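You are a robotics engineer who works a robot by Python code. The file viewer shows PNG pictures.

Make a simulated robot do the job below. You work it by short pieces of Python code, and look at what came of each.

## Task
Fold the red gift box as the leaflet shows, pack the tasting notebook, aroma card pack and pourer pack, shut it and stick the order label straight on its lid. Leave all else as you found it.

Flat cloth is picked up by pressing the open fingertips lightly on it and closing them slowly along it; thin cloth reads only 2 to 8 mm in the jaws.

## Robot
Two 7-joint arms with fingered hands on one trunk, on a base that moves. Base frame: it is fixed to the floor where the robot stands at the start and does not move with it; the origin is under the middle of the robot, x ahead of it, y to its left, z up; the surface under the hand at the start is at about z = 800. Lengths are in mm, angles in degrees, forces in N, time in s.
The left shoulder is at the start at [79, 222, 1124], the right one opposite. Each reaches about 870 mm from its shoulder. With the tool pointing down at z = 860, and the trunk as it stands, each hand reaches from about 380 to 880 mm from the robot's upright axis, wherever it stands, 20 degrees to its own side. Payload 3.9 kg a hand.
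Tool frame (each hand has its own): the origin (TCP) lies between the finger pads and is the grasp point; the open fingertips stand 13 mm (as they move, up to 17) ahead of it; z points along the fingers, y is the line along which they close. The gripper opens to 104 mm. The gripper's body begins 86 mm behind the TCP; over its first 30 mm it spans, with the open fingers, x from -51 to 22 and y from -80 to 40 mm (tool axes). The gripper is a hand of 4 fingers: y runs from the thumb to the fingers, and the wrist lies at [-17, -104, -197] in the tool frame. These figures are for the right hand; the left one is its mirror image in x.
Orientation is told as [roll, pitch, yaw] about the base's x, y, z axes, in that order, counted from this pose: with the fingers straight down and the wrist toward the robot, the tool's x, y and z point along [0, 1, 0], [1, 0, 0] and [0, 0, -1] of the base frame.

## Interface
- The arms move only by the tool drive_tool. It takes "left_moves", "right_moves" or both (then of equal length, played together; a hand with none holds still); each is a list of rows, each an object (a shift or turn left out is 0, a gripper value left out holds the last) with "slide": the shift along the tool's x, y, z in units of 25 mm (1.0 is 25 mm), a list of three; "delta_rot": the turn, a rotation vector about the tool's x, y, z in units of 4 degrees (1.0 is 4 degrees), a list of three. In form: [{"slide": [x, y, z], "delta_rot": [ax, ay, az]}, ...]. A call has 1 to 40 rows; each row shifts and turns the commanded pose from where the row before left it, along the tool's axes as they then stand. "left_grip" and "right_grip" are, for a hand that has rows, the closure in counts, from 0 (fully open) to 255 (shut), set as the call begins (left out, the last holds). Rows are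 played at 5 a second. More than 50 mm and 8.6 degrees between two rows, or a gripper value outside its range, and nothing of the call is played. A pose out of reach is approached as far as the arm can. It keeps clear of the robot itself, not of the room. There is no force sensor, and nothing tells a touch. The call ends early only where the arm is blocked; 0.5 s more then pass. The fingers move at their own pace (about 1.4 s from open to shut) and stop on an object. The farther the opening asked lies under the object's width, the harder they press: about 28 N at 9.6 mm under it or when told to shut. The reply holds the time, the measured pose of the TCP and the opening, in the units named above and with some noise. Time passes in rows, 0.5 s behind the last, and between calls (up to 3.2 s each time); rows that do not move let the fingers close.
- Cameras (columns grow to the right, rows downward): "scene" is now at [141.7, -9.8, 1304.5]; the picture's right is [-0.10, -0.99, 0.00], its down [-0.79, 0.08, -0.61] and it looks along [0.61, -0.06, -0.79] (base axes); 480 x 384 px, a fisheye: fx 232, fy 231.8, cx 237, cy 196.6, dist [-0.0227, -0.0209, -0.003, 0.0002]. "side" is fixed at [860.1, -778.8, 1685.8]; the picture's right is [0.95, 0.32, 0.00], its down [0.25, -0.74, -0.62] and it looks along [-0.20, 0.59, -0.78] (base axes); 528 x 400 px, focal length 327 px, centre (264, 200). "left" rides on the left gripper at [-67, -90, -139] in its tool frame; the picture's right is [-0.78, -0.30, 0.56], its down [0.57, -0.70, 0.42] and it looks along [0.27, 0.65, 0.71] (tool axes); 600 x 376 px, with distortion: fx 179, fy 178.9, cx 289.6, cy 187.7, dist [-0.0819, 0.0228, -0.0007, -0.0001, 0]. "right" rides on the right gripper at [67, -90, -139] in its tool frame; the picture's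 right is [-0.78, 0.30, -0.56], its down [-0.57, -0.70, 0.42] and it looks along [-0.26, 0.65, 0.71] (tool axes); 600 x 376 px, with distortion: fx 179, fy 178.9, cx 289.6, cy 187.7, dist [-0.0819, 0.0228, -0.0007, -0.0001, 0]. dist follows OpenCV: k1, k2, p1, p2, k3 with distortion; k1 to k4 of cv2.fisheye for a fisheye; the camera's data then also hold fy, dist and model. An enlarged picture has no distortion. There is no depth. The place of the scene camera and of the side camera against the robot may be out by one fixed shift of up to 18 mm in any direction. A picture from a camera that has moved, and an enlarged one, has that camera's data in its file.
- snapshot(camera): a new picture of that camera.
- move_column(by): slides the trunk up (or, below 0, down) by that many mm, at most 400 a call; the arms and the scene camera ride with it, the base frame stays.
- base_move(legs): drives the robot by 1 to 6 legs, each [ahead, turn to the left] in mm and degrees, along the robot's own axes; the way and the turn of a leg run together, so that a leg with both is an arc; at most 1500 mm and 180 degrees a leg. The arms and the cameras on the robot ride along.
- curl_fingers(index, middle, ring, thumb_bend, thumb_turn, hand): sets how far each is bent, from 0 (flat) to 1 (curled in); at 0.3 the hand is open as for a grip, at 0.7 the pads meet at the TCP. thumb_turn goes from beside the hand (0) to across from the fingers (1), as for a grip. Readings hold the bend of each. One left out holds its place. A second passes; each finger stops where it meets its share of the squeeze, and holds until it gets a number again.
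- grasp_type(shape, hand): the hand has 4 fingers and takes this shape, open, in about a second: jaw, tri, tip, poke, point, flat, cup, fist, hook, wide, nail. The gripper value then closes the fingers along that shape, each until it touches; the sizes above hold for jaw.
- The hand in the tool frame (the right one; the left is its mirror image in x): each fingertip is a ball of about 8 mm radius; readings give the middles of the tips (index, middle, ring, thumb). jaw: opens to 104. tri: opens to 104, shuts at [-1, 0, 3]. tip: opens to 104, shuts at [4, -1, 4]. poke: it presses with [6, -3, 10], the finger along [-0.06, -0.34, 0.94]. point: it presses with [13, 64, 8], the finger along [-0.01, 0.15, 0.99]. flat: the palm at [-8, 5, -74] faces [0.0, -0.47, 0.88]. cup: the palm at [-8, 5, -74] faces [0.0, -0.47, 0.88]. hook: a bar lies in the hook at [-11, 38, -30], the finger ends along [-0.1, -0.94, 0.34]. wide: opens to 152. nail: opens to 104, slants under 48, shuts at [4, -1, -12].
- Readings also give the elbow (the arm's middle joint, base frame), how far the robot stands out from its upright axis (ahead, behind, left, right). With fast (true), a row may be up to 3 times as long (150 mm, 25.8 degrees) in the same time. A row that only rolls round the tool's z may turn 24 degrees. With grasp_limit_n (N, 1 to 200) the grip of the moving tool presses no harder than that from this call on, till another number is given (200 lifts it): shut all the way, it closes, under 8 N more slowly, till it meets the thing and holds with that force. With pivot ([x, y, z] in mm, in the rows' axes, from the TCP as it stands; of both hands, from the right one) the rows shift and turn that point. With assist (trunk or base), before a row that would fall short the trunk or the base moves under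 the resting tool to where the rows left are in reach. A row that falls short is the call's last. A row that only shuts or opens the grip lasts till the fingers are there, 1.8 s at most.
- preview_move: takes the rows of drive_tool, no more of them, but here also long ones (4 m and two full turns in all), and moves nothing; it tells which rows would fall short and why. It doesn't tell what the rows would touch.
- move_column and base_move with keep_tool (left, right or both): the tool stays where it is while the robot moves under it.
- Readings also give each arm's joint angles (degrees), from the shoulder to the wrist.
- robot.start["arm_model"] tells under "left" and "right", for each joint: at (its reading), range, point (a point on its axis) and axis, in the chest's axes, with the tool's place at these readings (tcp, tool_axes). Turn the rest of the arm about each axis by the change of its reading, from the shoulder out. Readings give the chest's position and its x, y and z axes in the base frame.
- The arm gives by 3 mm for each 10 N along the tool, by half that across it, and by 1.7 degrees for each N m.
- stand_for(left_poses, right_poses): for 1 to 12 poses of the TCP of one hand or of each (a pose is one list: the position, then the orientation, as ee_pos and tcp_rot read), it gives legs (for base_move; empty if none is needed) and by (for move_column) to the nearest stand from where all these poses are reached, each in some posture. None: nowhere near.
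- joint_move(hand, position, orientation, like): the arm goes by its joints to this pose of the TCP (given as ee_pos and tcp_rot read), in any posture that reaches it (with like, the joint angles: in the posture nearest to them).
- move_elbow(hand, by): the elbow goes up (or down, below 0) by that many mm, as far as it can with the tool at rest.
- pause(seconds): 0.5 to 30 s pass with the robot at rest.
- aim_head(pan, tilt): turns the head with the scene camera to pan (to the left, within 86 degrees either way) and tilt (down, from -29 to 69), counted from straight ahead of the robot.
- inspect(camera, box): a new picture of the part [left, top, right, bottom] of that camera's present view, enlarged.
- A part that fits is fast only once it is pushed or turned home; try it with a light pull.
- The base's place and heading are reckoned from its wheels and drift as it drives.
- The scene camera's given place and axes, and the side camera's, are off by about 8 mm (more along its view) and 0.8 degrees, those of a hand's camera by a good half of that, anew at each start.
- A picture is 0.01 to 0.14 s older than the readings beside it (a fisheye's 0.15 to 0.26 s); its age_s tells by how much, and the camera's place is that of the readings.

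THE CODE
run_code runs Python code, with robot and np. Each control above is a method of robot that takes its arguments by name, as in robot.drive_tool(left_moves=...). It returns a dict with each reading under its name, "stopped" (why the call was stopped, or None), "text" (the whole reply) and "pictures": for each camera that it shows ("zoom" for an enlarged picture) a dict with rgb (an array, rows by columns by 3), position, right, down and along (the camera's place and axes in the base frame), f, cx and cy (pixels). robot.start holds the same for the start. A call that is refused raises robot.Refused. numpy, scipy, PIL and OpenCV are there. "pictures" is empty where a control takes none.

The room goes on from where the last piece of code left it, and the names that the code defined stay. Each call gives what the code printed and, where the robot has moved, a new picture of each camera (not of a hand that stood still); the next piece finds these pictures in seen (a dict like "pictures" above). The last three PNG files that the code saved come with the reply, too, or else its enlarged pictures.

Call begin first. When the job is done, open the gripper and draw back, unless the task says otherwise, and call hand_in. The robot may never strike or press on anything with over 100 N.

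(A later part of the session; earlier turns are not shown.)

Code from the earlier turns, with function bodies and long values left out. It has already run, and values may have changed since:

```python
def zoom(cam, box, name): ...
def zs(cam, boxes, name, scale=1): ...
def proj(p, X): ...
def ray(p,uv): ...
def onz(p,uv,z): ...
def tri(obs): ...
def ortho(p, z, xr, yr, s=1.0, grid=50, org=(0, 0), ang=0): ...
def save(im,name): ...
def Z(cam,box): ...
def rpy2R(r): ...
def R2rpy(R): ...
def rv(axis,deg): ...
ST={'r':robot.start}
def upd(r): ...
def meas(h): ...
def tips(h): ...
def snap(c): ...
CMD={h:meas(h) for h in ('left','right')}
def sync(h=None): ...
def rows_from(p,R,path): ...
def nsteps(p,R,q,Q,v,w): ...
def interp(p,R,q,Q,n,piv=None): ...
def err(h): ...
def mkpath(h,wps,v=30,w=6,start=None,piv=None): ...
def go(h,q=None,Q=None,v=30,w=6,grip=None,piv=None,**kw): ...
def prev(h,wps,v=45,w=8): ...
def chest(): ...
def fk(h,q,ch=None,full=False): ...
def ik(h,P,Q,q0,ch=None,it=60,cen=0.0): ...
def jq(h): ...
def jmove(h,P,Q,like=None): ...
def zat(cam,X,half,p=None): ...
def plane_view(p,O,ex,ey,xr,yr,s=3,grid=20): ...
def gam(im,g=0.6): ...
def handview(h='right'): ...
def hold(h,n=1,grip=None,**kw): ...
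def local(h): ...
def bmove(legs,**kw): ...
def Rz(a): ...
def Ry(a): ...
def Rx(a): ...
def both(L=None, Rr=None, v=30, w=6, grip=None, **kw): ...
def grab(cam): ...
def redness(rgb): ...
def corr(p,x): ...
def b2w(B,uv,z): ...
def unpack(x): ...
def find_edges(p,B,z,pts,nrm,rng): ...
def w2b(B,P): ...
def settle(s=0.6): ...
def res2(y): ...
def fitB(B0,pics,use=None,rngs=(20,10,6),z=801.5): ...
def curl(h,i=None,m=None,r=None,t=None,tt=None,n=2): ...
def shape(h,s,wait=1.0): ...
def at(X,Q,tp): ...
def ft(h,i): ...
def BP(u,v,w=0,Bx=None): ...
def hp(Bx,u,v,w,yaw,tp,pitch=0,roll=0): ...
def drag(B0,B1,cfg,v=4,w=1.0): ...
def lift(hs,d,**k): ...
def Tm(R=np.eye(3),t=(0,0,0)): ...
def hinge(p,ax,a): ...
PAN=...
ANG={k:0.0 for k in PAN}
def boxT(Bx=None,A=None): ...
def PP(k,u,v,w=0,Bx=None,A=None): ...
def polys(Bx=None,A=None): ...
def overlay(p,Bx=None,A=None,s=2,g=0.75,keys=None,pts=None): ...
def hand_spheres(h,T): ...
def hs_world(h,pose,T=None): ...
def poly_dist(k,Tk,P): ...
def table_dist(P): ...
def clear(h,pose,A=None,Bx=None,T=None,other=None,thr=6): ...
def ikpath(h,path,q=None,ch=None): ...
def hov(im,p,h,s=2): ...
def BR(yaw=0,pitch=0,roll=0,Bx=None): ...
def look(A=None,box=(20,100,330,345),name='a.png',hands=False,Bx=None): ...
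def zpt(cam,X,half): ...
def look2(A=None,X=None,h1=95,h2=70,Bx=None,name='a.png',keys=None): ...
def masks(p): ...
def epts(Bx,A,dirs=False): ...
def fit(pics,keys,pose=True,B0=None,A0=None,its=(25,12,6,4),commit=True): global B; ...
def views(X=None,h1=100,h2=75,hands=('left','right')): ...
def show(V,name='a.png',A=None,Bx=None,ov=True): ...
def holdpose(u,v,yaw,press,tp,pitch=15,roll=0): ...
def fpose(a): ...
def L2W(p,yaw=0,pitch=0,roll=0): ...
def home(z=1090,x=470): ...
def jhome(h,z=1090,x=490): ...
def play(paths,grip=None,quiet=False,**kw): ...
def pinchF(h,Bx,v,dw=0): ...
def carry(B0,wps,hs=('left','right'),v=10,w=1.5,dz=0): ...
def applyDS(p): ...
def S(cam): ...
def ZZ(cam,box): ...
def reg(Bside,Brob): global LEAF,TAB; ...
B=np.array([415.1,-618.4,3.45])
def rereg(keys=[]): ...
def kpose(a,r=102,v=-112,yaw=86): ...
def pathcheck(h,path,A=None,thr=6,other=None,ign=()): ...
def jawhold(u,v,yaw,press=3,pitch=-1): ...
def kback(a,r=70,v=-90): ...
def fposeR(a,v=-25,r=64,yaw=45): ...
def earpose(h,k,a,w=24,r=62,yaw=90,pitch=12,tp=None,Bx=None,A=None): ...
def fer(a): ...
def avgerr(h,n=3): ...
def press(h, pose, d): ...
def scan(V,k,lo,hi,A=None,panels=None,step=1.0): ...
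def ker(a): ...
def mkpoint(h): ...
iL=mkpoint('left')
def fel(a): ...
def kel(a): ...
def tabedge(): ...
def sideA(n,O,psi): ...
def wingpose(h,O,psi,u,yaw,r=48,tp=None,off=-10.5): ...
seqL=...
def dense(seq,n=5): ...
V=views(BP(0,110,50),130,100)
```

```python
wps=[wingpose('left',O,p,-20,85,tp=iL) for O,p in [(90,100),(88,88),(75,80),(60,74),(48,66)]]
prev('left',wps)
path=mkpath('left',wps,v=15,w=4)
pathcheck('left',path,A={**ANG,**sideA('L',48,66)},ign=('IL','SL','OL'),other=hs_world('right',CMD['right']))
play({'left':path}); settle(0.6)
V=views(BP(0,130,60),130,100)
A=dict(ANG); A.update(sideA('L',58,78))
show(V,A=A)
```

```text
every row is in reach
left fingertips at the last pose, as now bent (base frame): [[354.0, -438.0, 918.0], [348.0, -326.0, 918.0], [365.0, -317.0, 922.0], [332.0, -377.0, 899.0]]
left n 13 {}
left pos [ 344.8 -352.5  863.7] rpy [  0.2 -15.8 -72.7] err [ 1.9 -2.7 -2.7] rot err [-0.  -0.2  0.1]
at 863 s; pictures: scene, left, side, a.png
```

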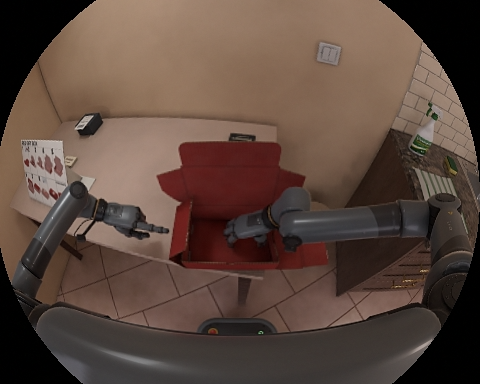

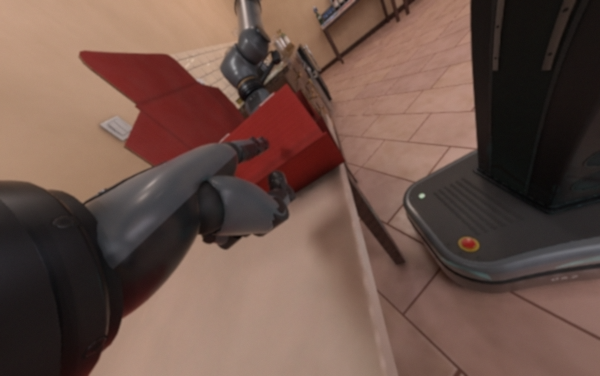

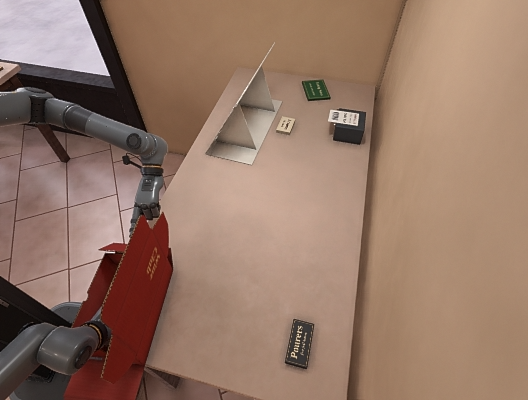

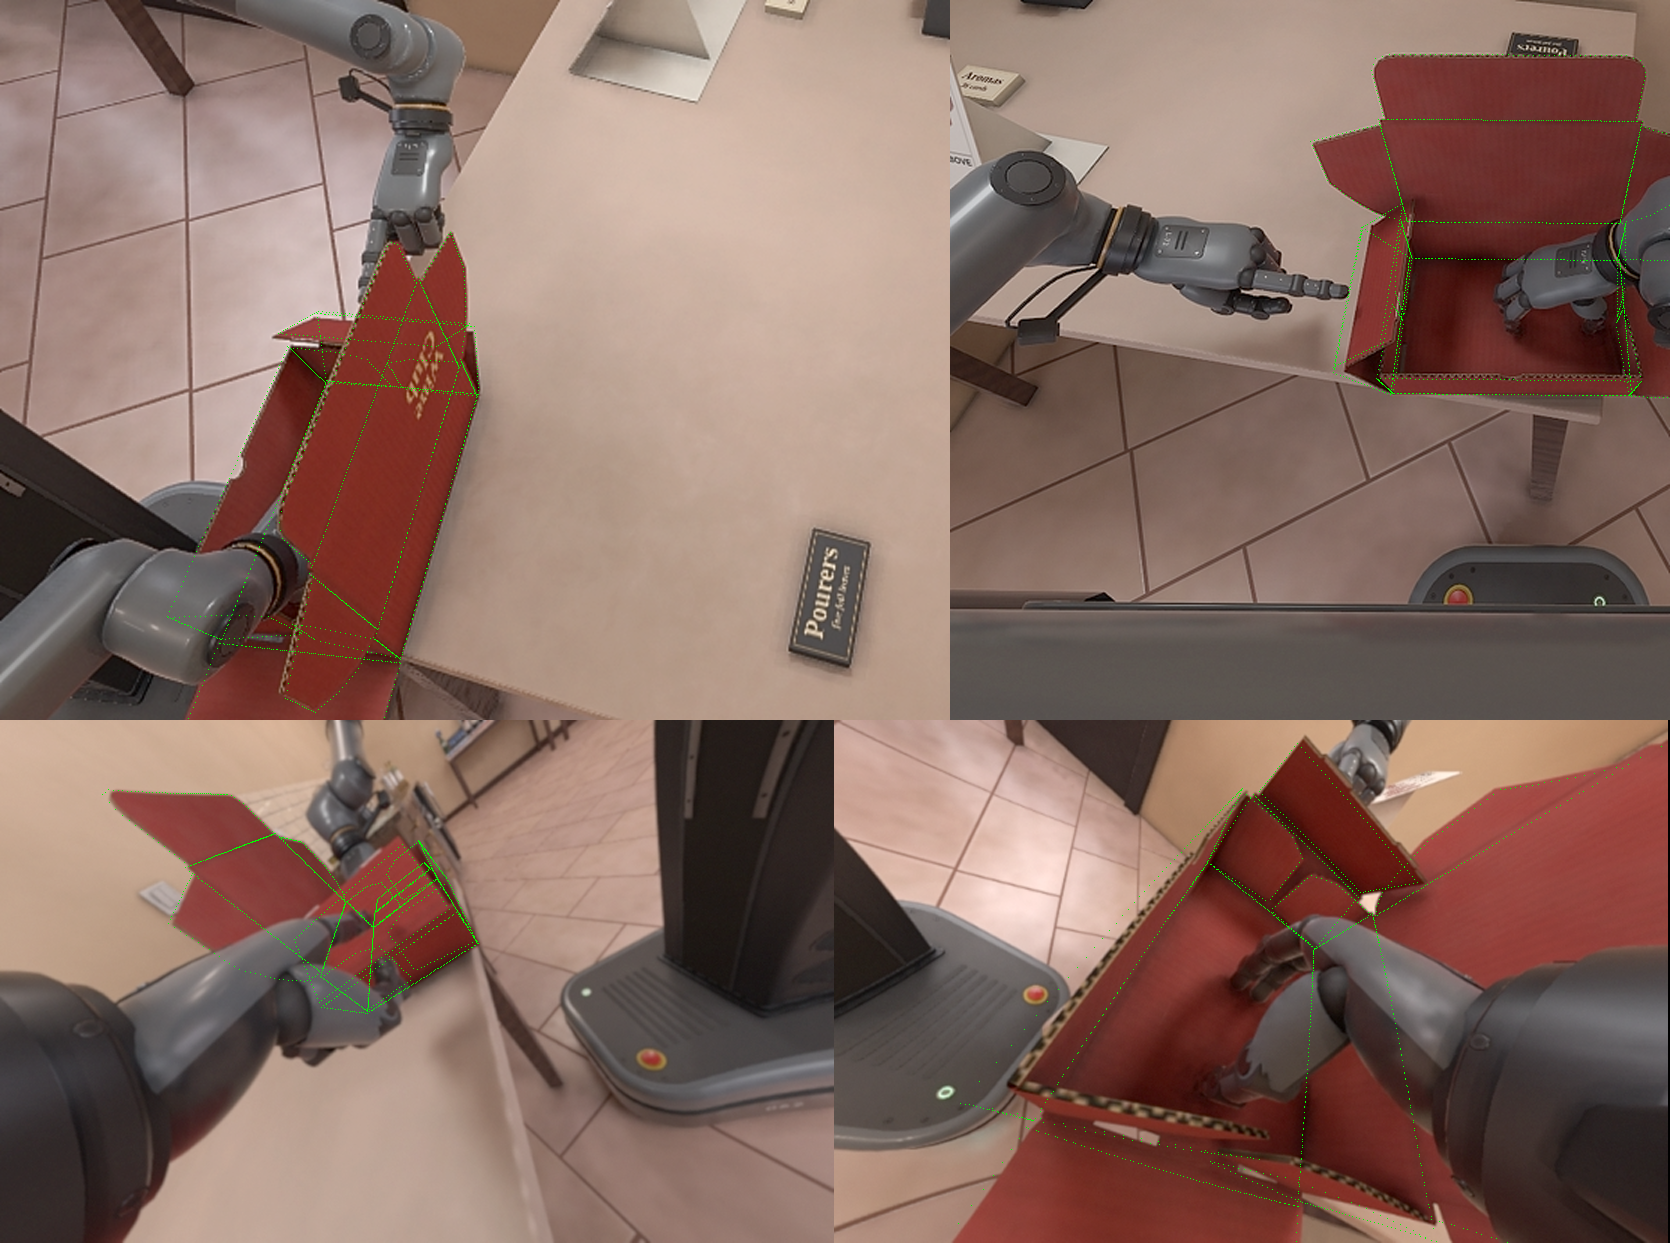

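```python
print(PAN['OL'],PAN['SL'],PAN['IL'])
A=dict(ANG); A.update(sideA('L',65,63))
show(V,A=A)
print(ST['r']['right_fingertips'], w2b(B,tips('right')))
```

```text
('base', (0, 130.0), (1, 0, 0), [(-84, 130.0), (84, 130.0), (84, 211), (-84, 211)]) ('OL', (0, 211), (1, 0, 0), [(-80.5, 211), (80.5, 211), (80.5, 217), (-80.5, 217)]) ('SL', (0, 217), (1, 0, 0), [(-80.5, 217), (80.5, 217), (77, 295.5), (-77, 295.5)])
[[9.6, 40.0, 4.3], [-10.5, 42.7, 4.2], [-32.6, 43.4, -0.2], [0.4, -43.7, 3.3]] [[-11.2  -2.1]
 [  9.1  -1.1]
 [ 31.1  -2.3]
 [ -9.1 -86.3]]
at 863 s; pictures: a.png
```

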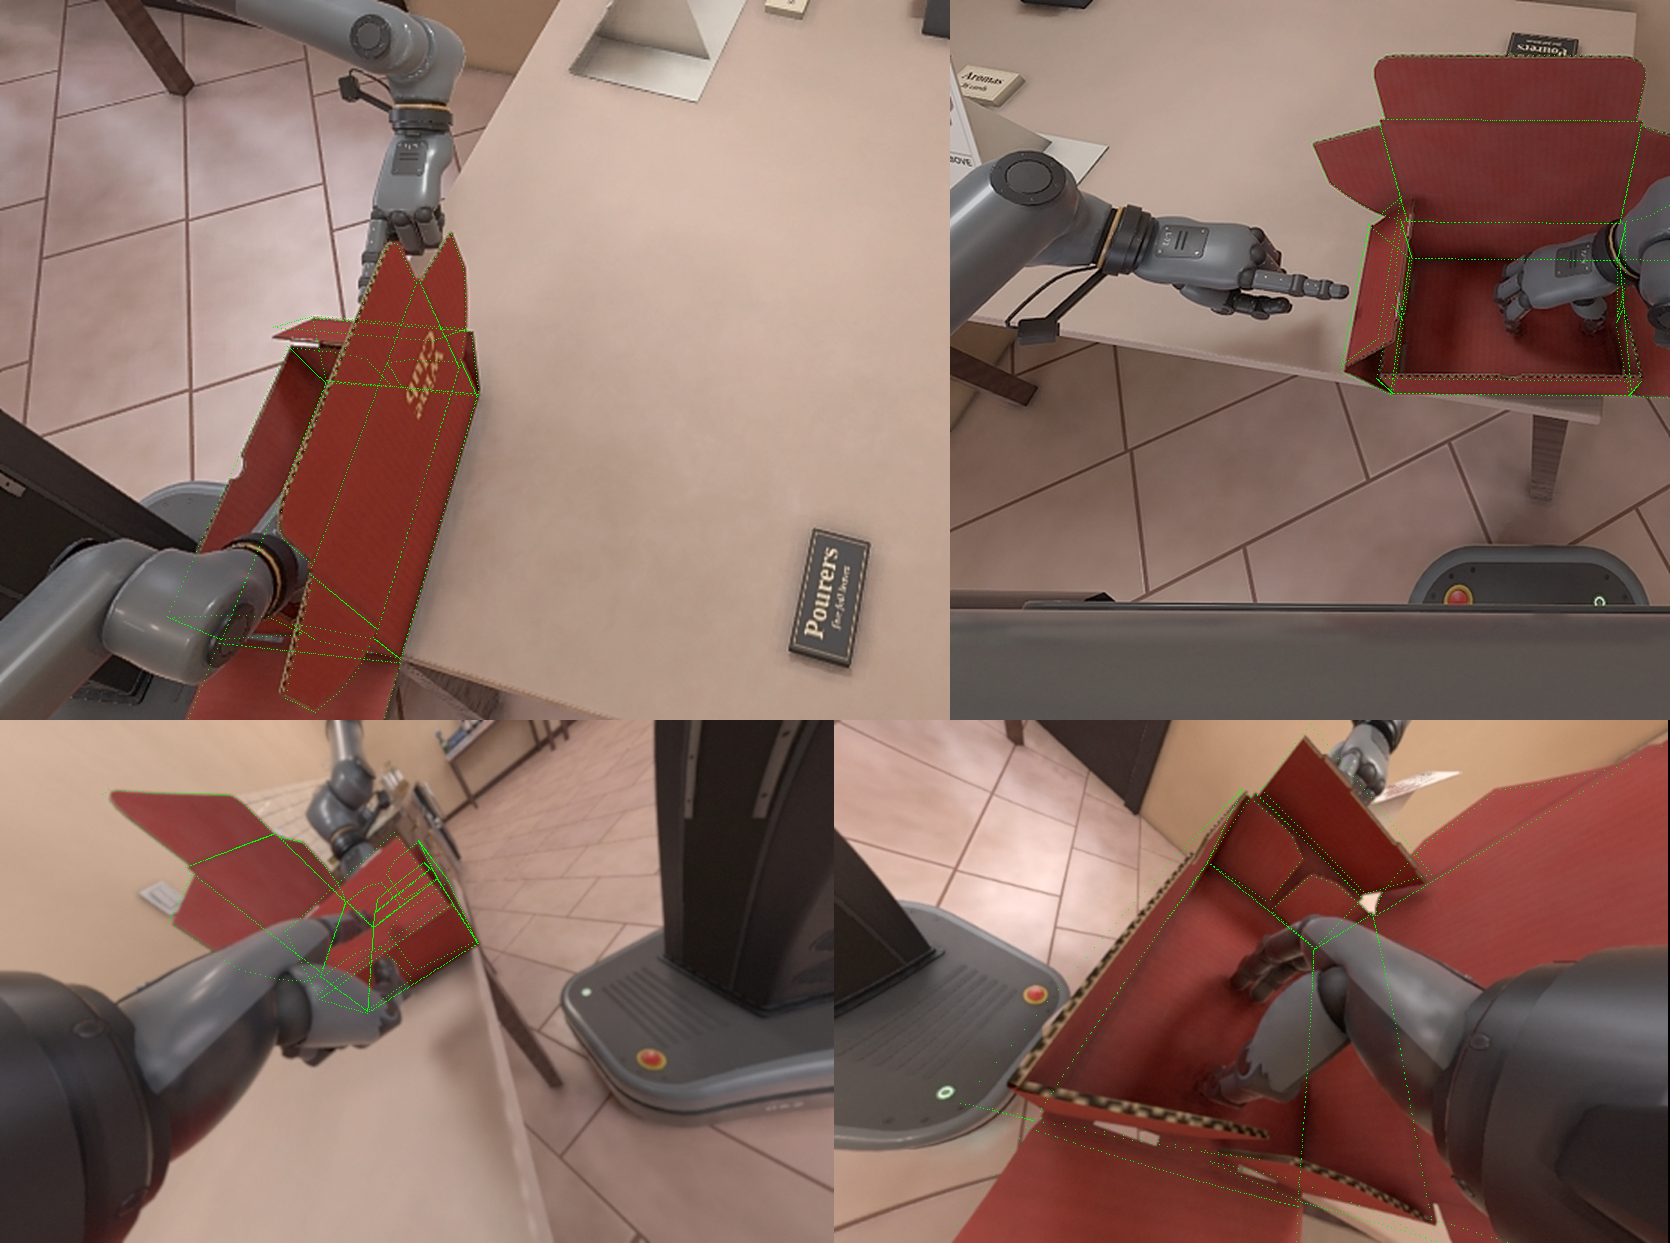

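```python
import cv2
ANG.update(sideA('L',64,66))
def jawtips(h,op):
    s=np.clip(op/104,0,1); a=np.array([[7,8,4],[-11,8,4],[-30,8,0],[0,-9,3.]]); b=np.array([[12,59,3],[-11,60,4],[-35,60,0],[0,-60,1.]])
    T=a+(b-a)*s
    if h=='left': T[:,0]*=-1
    return T
def g_of(op): return int(np.clip(round(255*(1-op/104)),0,255))
def strad(h,thumb,pitch,op,u=-10):
    s=1 if h=='left' else -1
    Q=BR(-s*90,pitch); T=jawtips(h,op)
    return (at(BP(u,s*thumb[0],thumb[1]),Q,T[3]),Q),T
def vw(P,s=1):
    P=np.atleast_2d(P); return np.c_[s*w2b(B,P)[:,1],P[:,2]-801.5]
def tpt(n,O,rt,off=-11.5):
    s=1 if n=='L' else -1
    return vw(PP('O'+n,0,s*(130+rt),off,A=sideA(n,O,0)),s)[0]
def fpt(n,O,psi,rf,off=-10.5):
    s=1 if n=='L' else -1
    return vw(PP('I'+n,0,s*(217+rf),off,A=sideA(n,O,psi)),s)[0]
def sect(h,items,other=None):
    n='L' if h=='left' else 'R'; s=1 if h=='left' else -1; ims=[]
    for (pose,T),O,psi in items:
        im=np.full((330,400,3),255,np.uint8); px=lambda p:(int(380-(p[0]+20)*1.1),int(310-p[1]*1.1))
        P,Rr,N=hs_world(h,pose,T)
        for p,r in zip(vw(P,s),Rr): cv2.circle(im,px(p),int(r*1.1),(170,170,170),-1)
        if other is not None:
            for p,r in zip(vw(other[0],s),other[1]): cv2.circle(im,px(p),int(r*1.1),(170,170,230),-1)
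        A=sideA(n,O,psi); pts=[np.array([-20,0]),np.array([130,0])]+[vw(PP(k+n,0,s*v,0,A=A),s)[0] for k,v in (('O',211),('S',217),('I',295.5))]
        for a,b in zip(pts,pts[1:]): cv2.line(im,px(a),px(b),(200,0,0),2)
        cv2.line(im,px((127,0)),px((127,79)),(0,150,0),1); cv2.putText(im,f'{O},{psi}',(5,15),0,0.5,(0,0,0))
        ims.append(im)
    while len(ims)%4: ims.append(ims[0]*0+255)
    save(np.vstack([np.hstack(ims[i:i+4]) for i in range(0,len(ims),4)]),'a.png')
def both_contact(h,O,psi,rt,rf,u=-10):
    n='L' if h=='left' else 'R'; a=tpt(n,O,rt); b=fpt(n,O,psi,rf); d=b-a; D=np.hypot(*d)
    pitch=-np.degrees(np.arctan2(d[1],-d[0])); op=min(104,(D-17)*104/103)
    print(O,psi,'thumb',a,'fing',b,'pitch %.0f op %.0f'%(pitch,op))
    return strad(h,a,pitch,op,u),op
h='left'
it=[(strad(h,(235,75),-50,104),64,66),(strad(h,(190,70),-50,104),64,66),(strad(h,tpt('L',64,62),-50,104),64,66),(strad(h,tpt('L',78,62),-48,104),78,66),(strad(h,tpt('L',89,62),-45,104),89,66)]
for psi,rt,rf in [(68,62,48),(90,60,48),(110,58,48),(130,54,48),(150,50,46),(165,46,44),(180,44,42)]:
    it.append((both_contact(h,89,psi,rt,rf)[0],89,psi))
sect(h,it,hs_world('right',CMD['right']))
```

```text
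89 68 thumb [142.6  61.8] fing [ 88.1 114.4] pitch -44 op 59
89 90 thumb [142.5  59.8] fing [79.4 96.6] pitch -30 op 57
89 110 thumb [142.5  57.8] fing [77.8 78.8] pitch -18 op 52
89 130 thumb [142.4  53.8] fing [82.1 61.6] pitch -7 op 44
89 150 thumb [142.4  49.8] fing [93.  48.6] pitch 1 op 33
89 165 thumb [142.3  45.8] fing [103.3  42.5] pitch 5 op 22
89 180 thumb [142.3  43.8] fing [114.2  39.3] pitch 9 op 12
at 863 s; pictures: a.png
```

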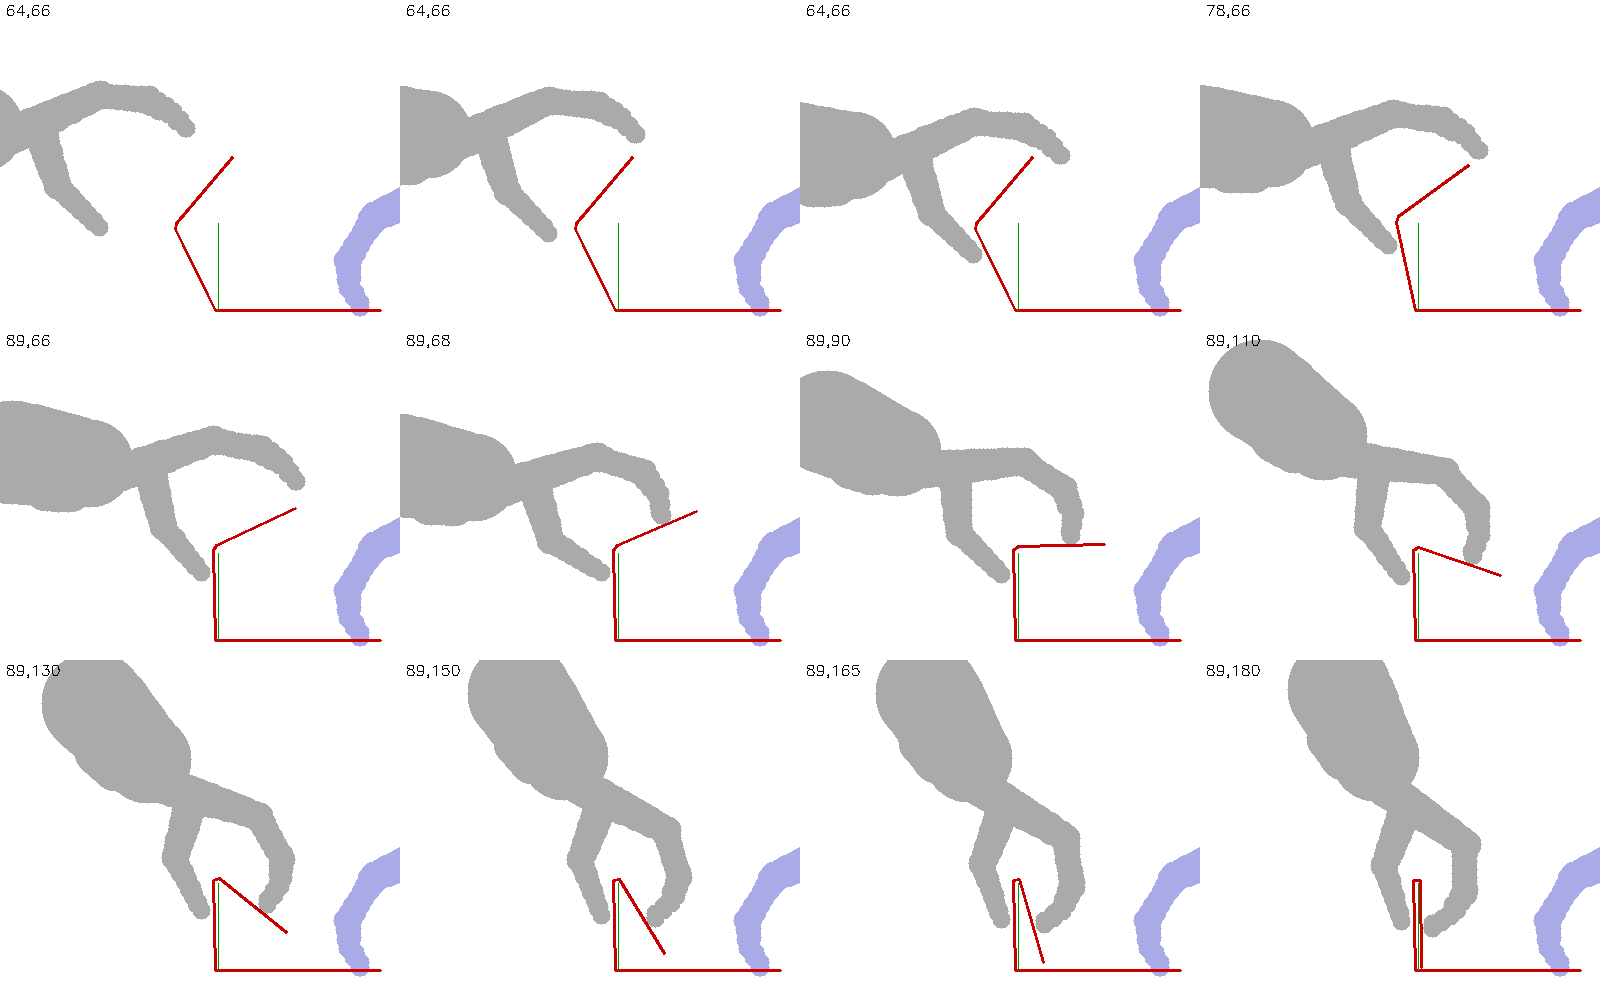

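```python
h='left'
p0,_=strad(h,(245,80),-50,104)
allw=[p0]+[x[0][0] for x in it[1:]]
prev(h,allw)
path=mkpath(h,[(CMD[h][0]+Rz(B[2])@np.array([0,20,25.]),None),p0],v=30,w=6)
pathcheck(h,path)
```

```text
every row is in reach
left fingertips at the last pose, as now bent (base frame): [[378.0, -582.0, 855.0], [385.0, -481.0, 901.0], [403.0, -476.0, 907.0], [362.0, -518.0, 866.0]]
left n 8 {}
at 863 s; pictures: scene, side
```

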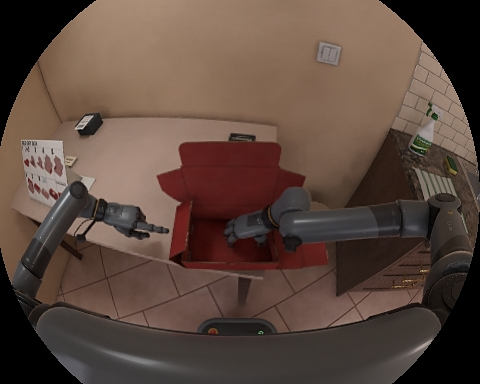

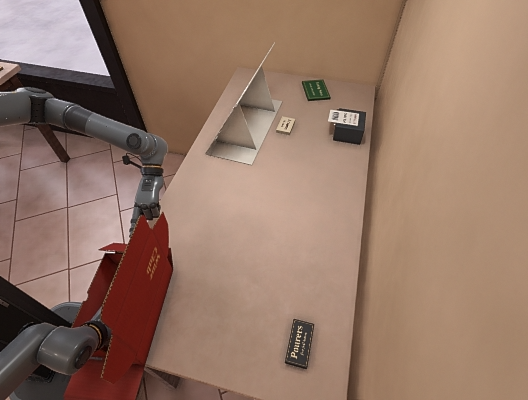

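```python
play({h:path}); shape(h,'jaw'); hold(h,2,grip=0)
wps=[strad(h,(195,74),-50,104)[0],strad(h,tpt('L',62,62),-50,104)[0]]
path=mkpath(h,wps,v=15,w=4); pathcheck(h,path,other=hs_world('right',CMD['right']))
play({h:path})
wps=[strad(h,tpt('L',78,62),-48,104)[0],strad(h,tpt('L',87,62),-45,104)[0]]
path=mkpath(h,wps,v=6,w=4); play({h:path}); settle(.5)
print(vw(tips(h)))
V=views(BP(0,110,60),130,100); A=dict(ANG); A.update(sideA('L',87,66)); show(V,A=A)
```

```text
left pos [ 354.8 -402.1  928.9] rpy [  0.1 -49.9 -77.7] err [-0.5  0.7  0.8] rot err [ 0.1 -0.   0.1]
left jaw [0.3, 0.3, 0.31, 0.36, 0.98] [[-11.5, 58.7, 2.2], [10.8, 59.2, 4.2], [35.0, 59.8, -0.2], [0.7, -60.2, 1.3]]
left n 7 {'OL:thumb2': (3.0, 6)}
left pos [ 373.3 -476.5  897.6] rpy [ -0.1 -49.8 -77.6] err [1.9 0.3 0.2] rot err [0.2 0.1 0.1]
left pos [ 378.6 -506.   904.7] rpy [  0.2 -45.2 -77.9] err [ 1.1 -1.4 -1.2] rot err [-0.2 -0.2 -0. ]
[[ 58.4 143.6]
 [ 56.7 142.6]
 [ 59.4 146.2]
 [141.2  61.6]]
at 877 s; pictures: scene, left, side, a.png
```

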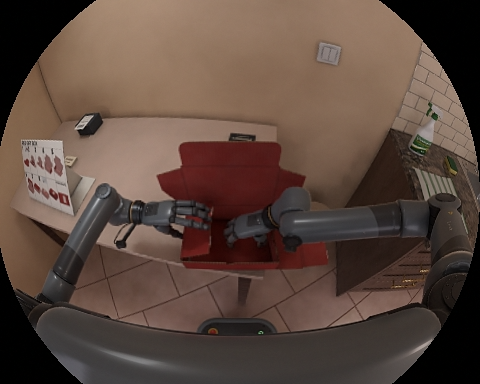

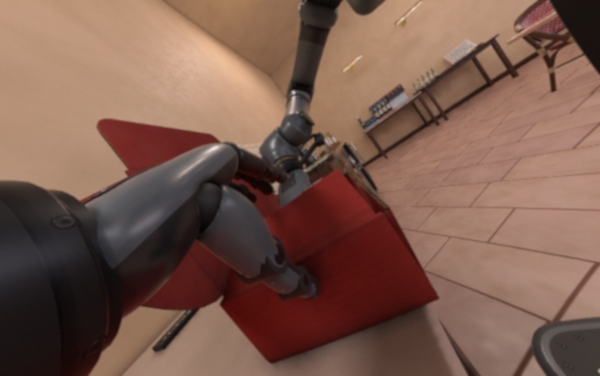

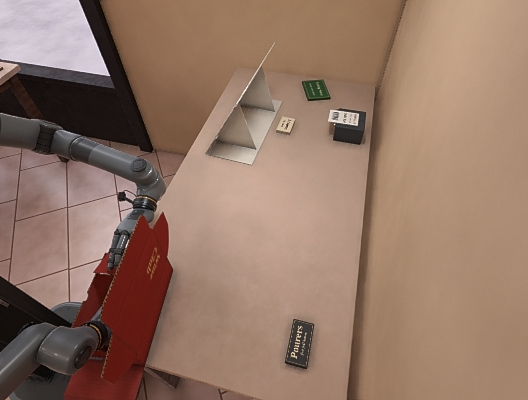

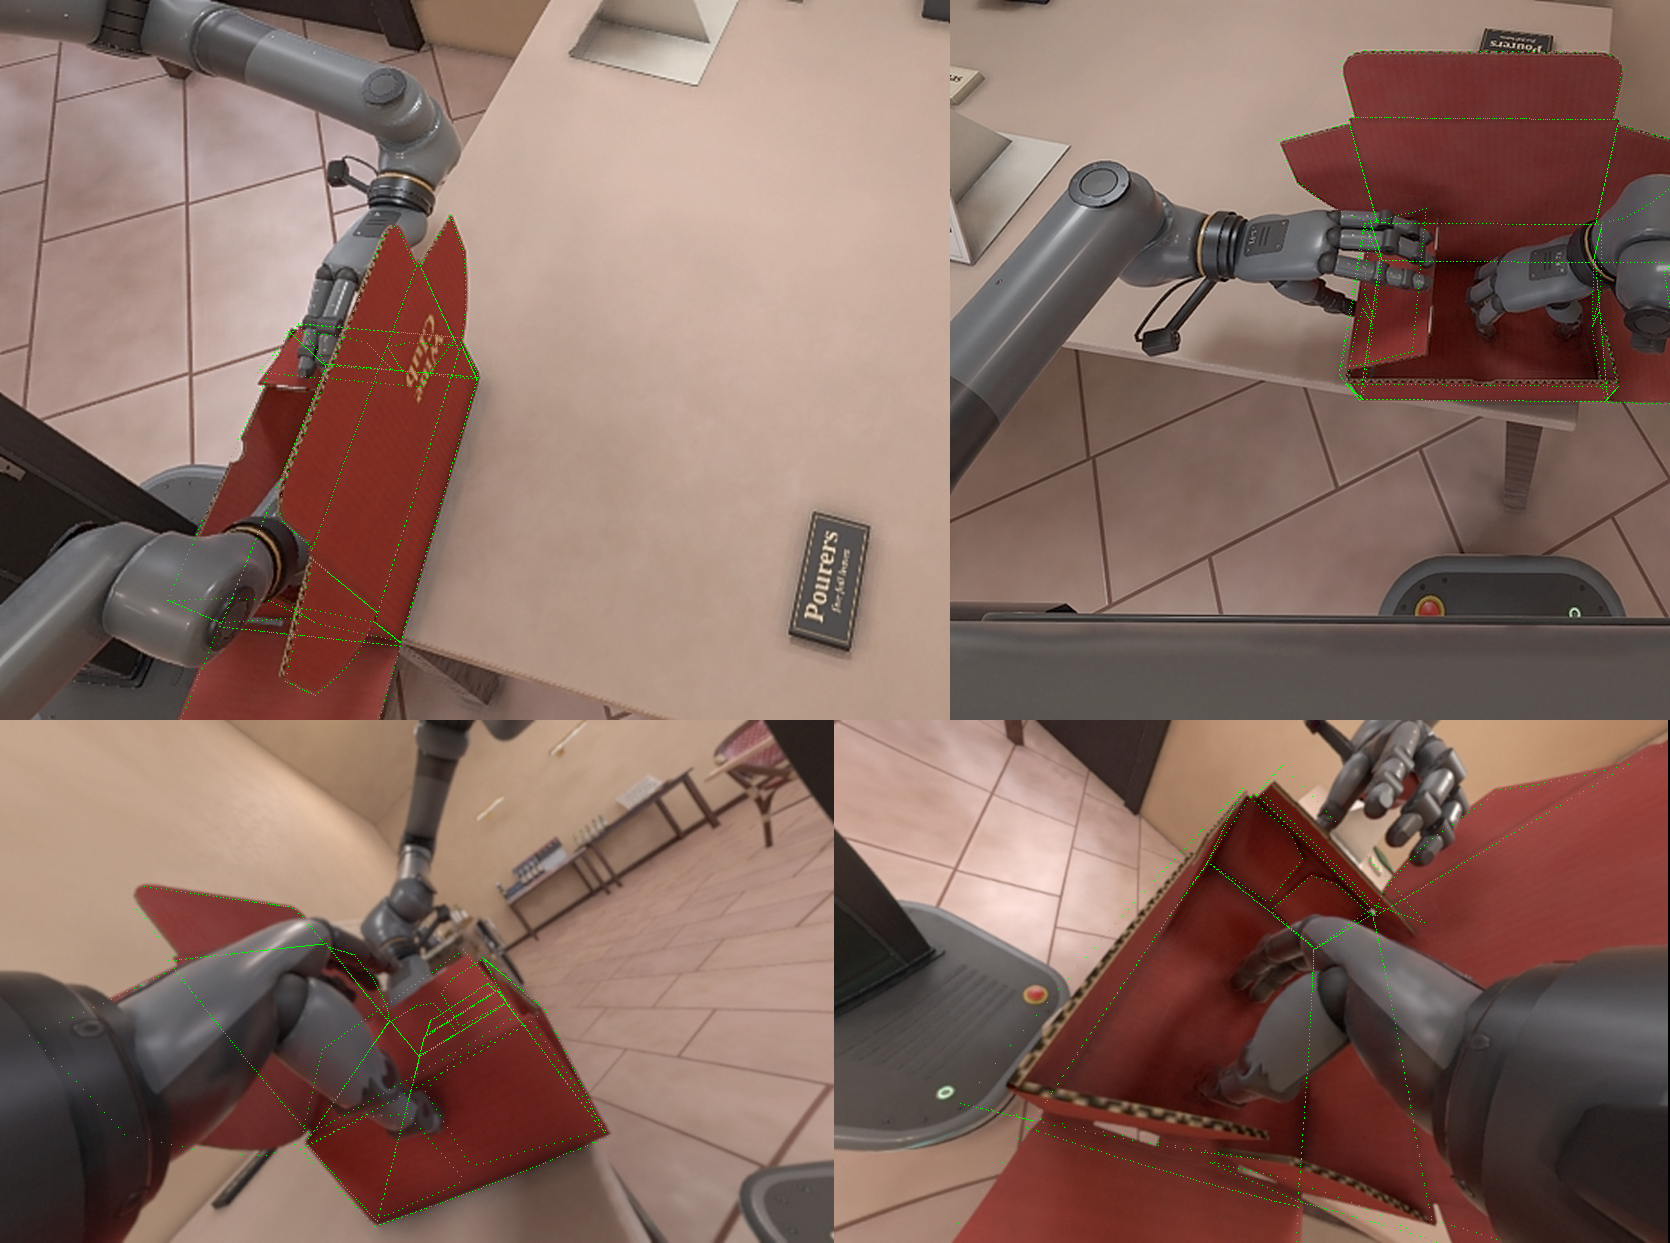

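```python
def stepgrip(h,pose,op,v=8,w=4,**kw):
    play({h:mkpath(h,[pose],v=v,w=w)},quiet=True); hold(h,1,grip=g_of(op),**kw)
    t=vw(tips(h),1 if h=='left' else -1); print('op',round(op),'read',ST['r'][h+'_opening'] if h+'_opening' in ST['r'] else None,'thumb',t[3],'fing',t[:3].mean(0),'err',meas(h)[0]-CMD[h][0])
print([k for k in ST['r'] if k.startswith('left')])
for op in (90,76,62):
    stepgrip(h,strad(h,(144.5,62),-44,op)[0],op)
for psi,rt,rf in [(90,60,48),(110,58,48),(130,54,48)]:
    (pose,T),op=both_contact(h,88,psi,rt,rf); stepgrip(h,pose,op)
V=views(BP(0,110,60),130,100); A=dict(ANG); A.update(sideA('L',89,130)); show(V,A=A)
```

```text
['left_ee_pos', 'left_tcp_rot', 'left_gripper_width', 'left_shape', 'left_bend', 'left_fingertips', 'left_joint angles', 'left_elbow']
op 90 read None thumb [143.2  61.8] fing [ 66.2 135.2] err [ 1.8 -0.5  1.5]
op 76 read None thumb [146.9  57. ] fing [ 76.4 126.3] err [ 2.7 -0.5  0.7]
op 62 read None thumb [141.9  63.2] fing [ 88.4 115.8] err [ 4.  -0.2  1.3]
88 90 thumb [143.6  59.6] fing [81.1 97.5] pitch -31 op 57
op 57 read None thumb [140.6  60.2] fing [88.7 92.6] err [-0.   1.5 -1. ]
88 110 thumb [143.5  57.6] fing [79.1 79.7] pitch -19 op 52
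op 52 read None thumb [143.1  56.3] fing [80.1 79. ] err [ 0.8  0.3 -0.3]
88 130 thumb [143.4  53.6] fing [83.2 62.4] pitch -8 op 44
op 44 read None thumb [139.5  52.5] fing [84.2 61. ] err [ 1.7 -1.3 -1.2]
at 890 s; pictures: scene, left, side, a.png
```

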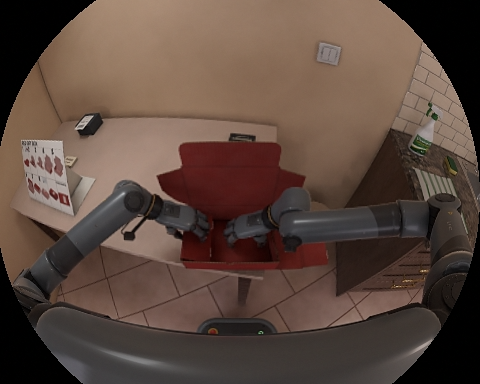

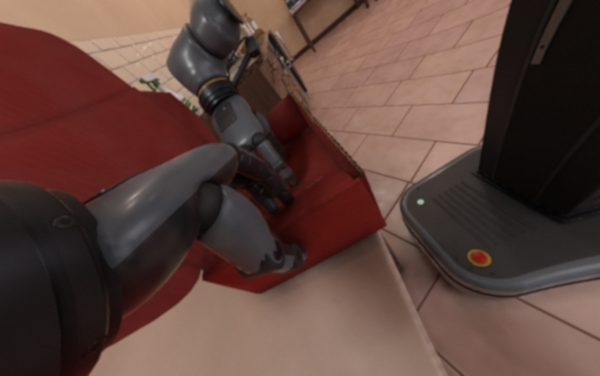

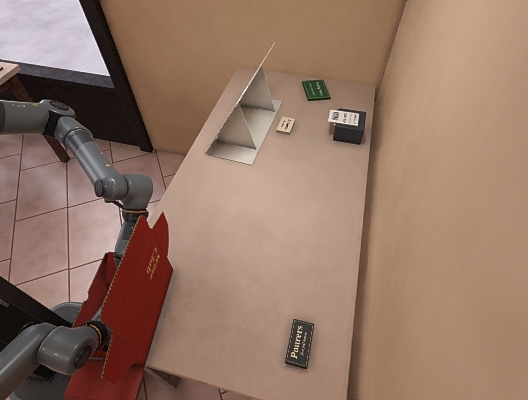

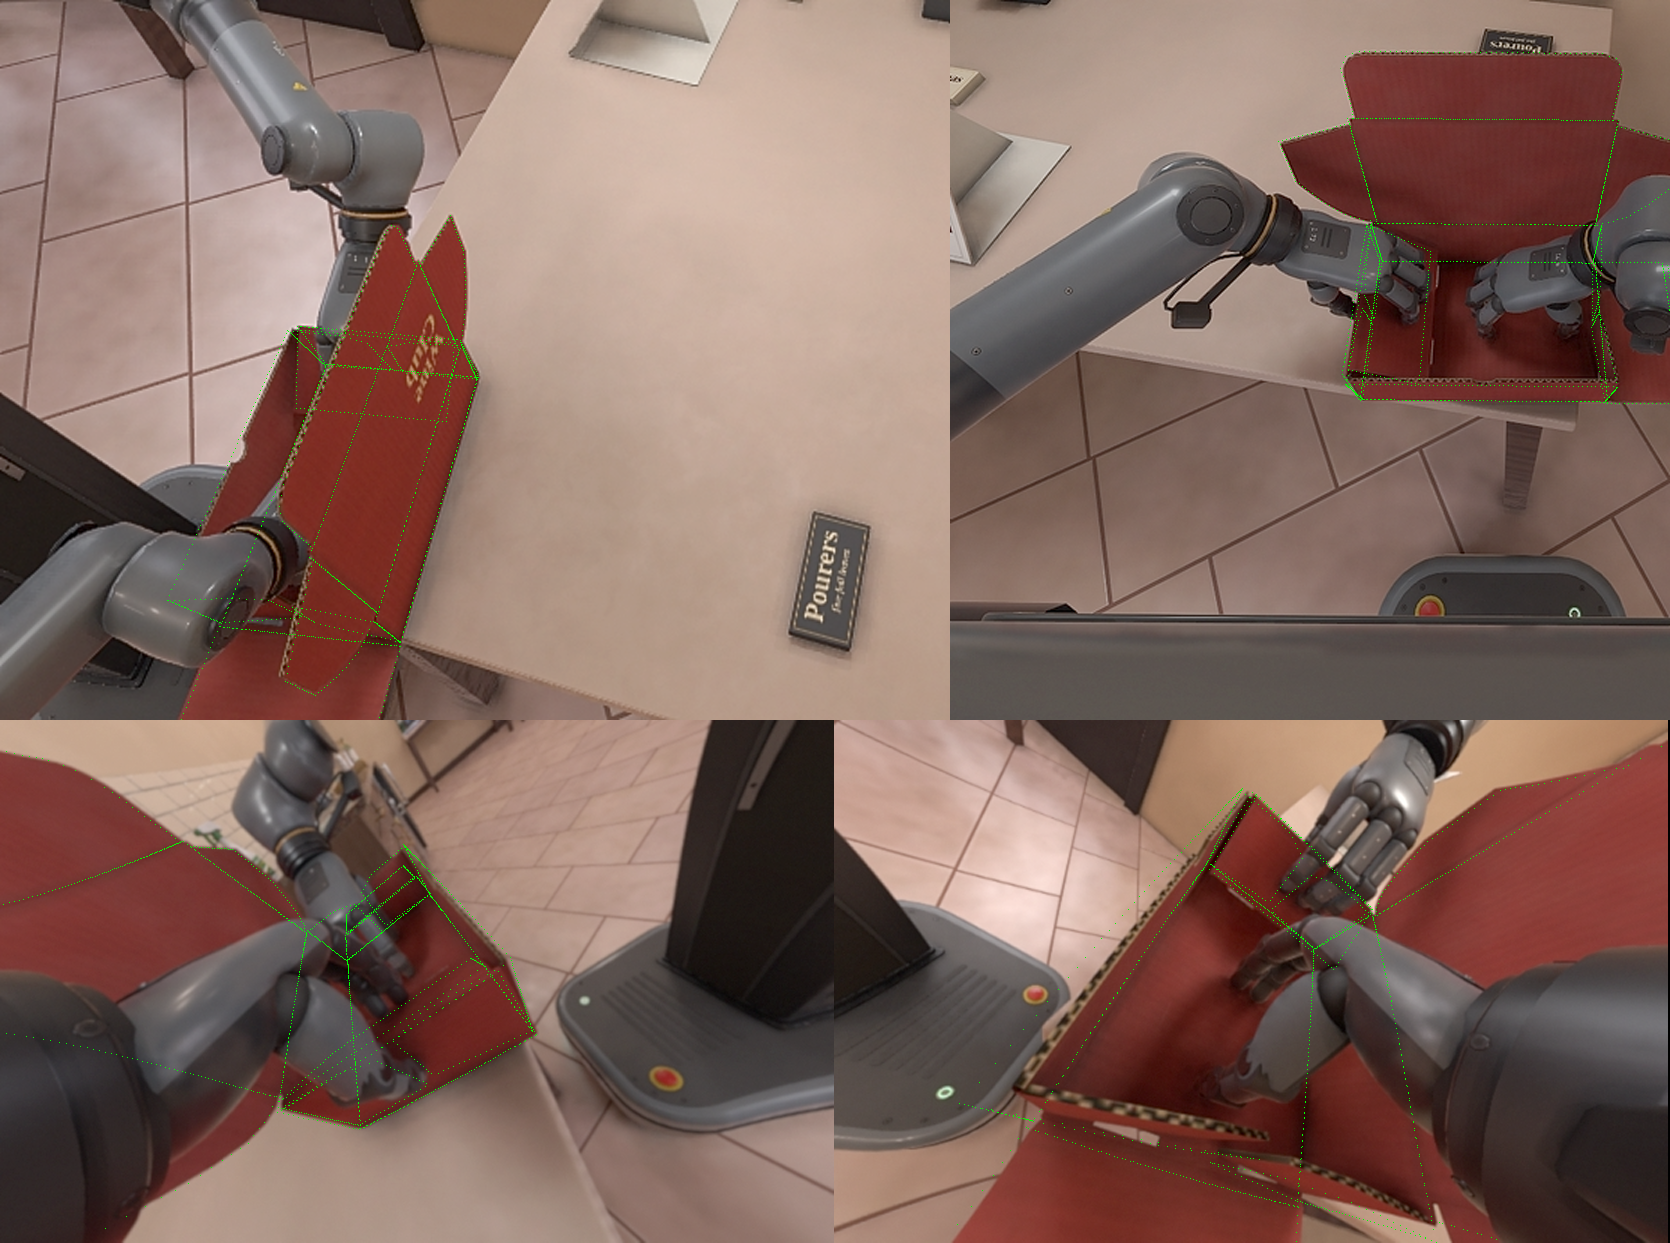

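```python
for psi,rt,rf in [(142,52,47),(153,50,46),(165,46,45)]:
    (pose,T),op=both_contact(h,88,psi,rt,rf); stepgrip(h,pose,op,grasp_limit_n=20)
settle(.5); print(vw(tips(h)),ST['r']['left_gripper_width'])
V=views(BP(0,110,40),100,60); A=dict(ANG); A.update(sideA('L',89,165)); show(V,A=A,ov=False)
```

```text
88 142 thumb [143.3  51.6] fing [89.  53.8] pitch -2 op 38
op 38 read None thumb [141.2  50.3] fing [89.4 53.3] err [3.1 0.5 0.2]
88 153 thumb [143.2  49.6] fing [95.6 47.4] pitch 3 op 31
op 31 read None thumb [141.   49.8] fing [94.2 47.5] err [ 2.7 -0.5  0. ]
88 165 thumb [143.1  45.6] fing [103.7  42. ] pitch 5 op 23
op 23 read None thumb [143.   47.4] fing [101.6  43.9] err [1.7 0.1 1.8]
[[105.3  40.9]
 [104.4  42.1]
 [105.4  45. ]
 [140.2  46.1]] 22.5
at 897 s; pictures: scene, left, side, a.png
```

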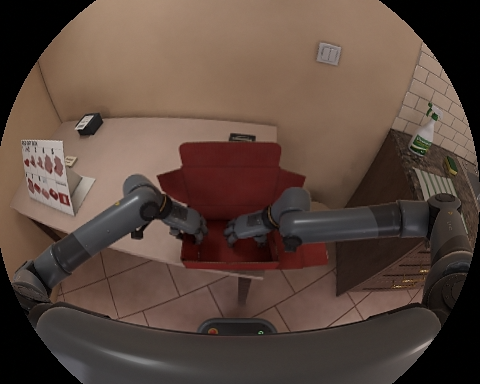

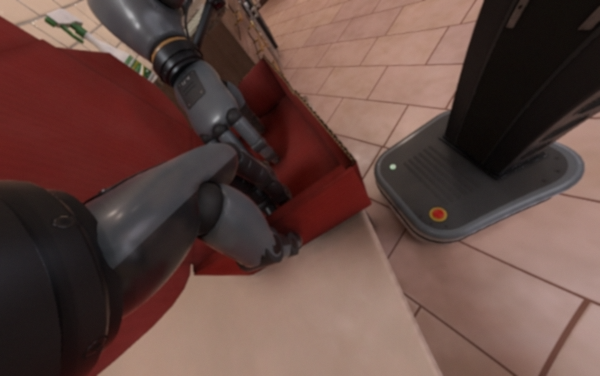

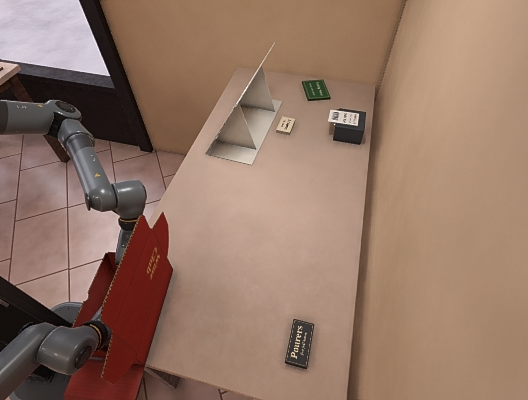

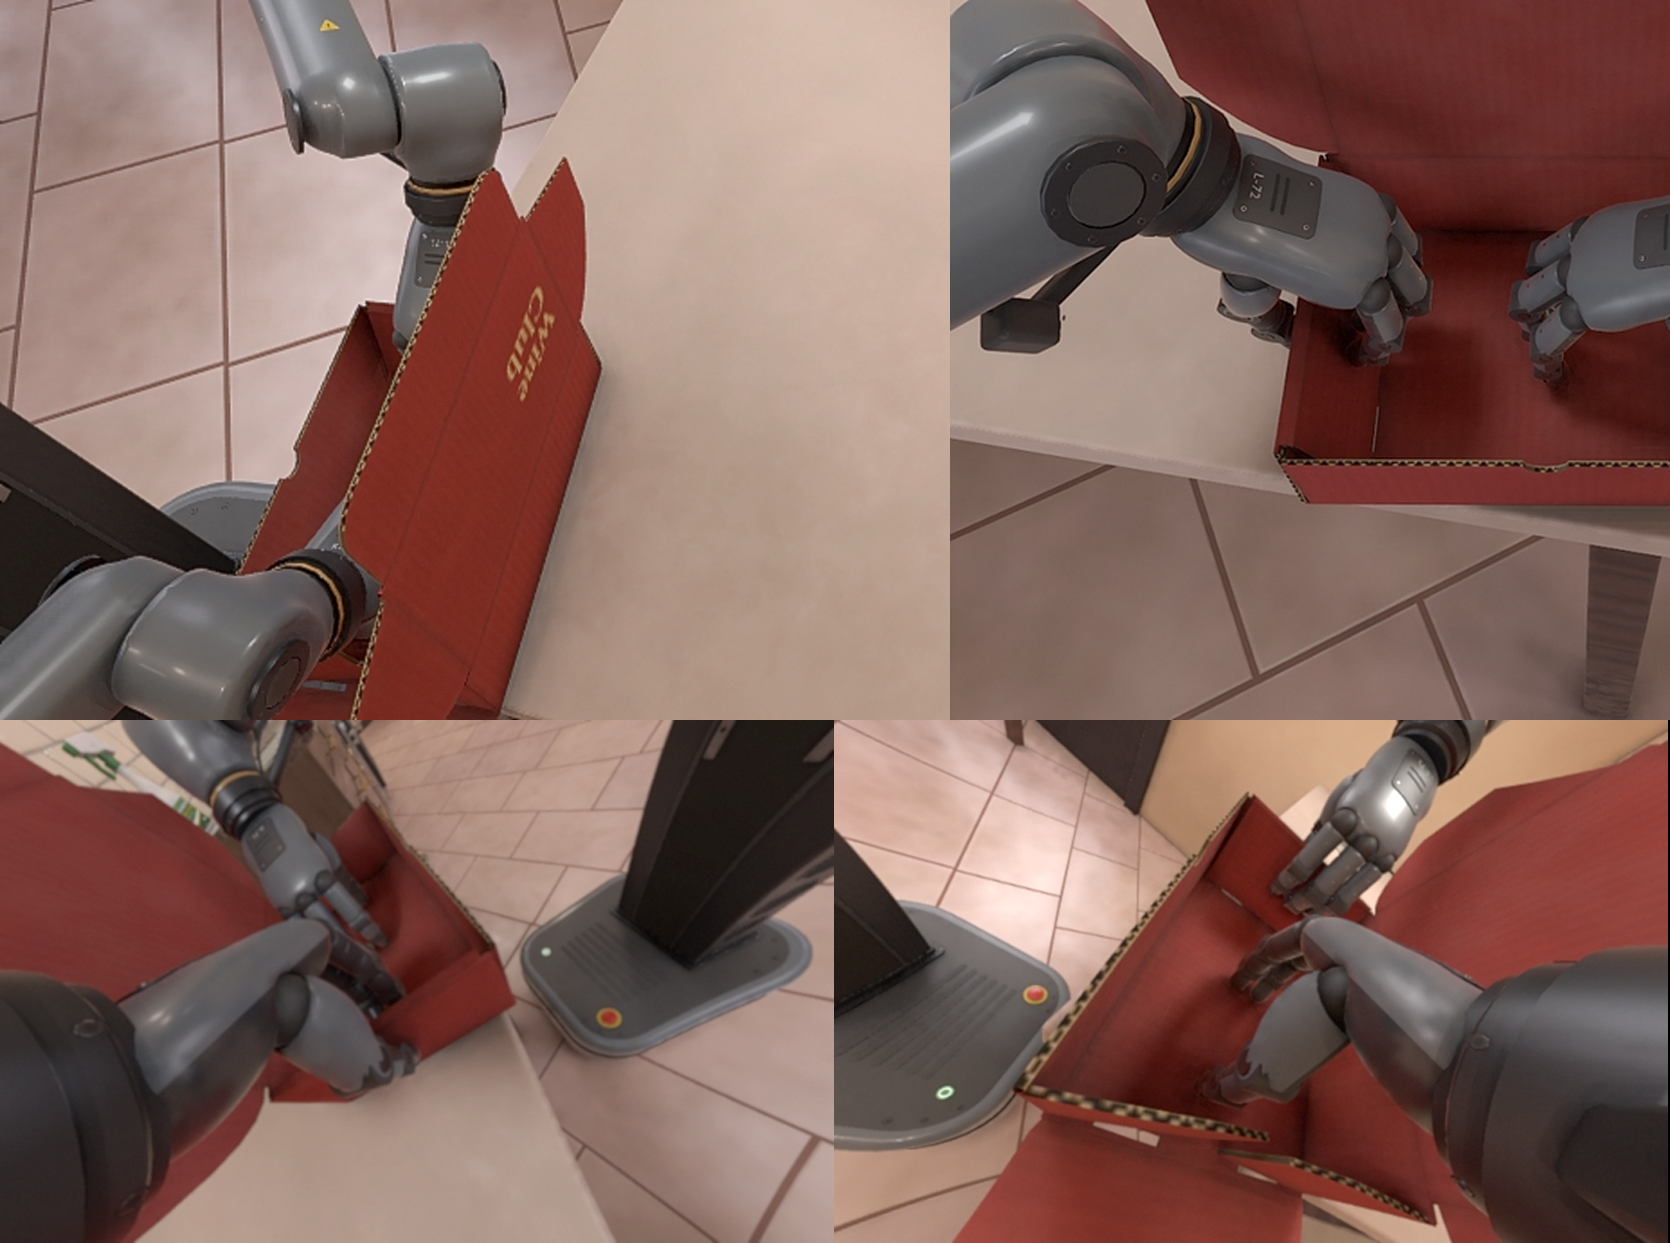

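```python
stepgrip(h,strad(h,(143,44),4,15)[0],15)
settle(.5); print(vw(tips(h)),ST['r']['left_gripper_width'])
go(h,BP(-10,127.5,45),BR(-90,3),v=4,quiet=True)
hold(h,1,grip=g_of(6),grasp_limit_n=20); settle(.6); print(vw(tips(h)),ST['r']['left_gripper_width'])
hold(h,3,grip=255,grasp_limit_n=22); settle(.8); print(vw(tips(h)),ST['r']['left_gripper_width'])
V=views(BP(0,110,40),100,45); show(V,ov=False)
```

```text
op 15 read None thumb [141.2  44.8] fing [107.5  42.3] err [ 1.3 -0.4  0.7]
[[108.1  40.9]
 [108.5  42.3]
 [107.9  44.3]
 [141.2  44.9]] 20.7
[[107.1  40. ]
 [106.5  41.7]
 [107.6  44.3]
 [139.2  43.5]] 18.9
[[107.2  39.9]
 [106.6  41.6]
 [107.7  44.2]
 [139.3  43.4]] 19.1
at 902 s; pictures: scene, left, side, a.png
```

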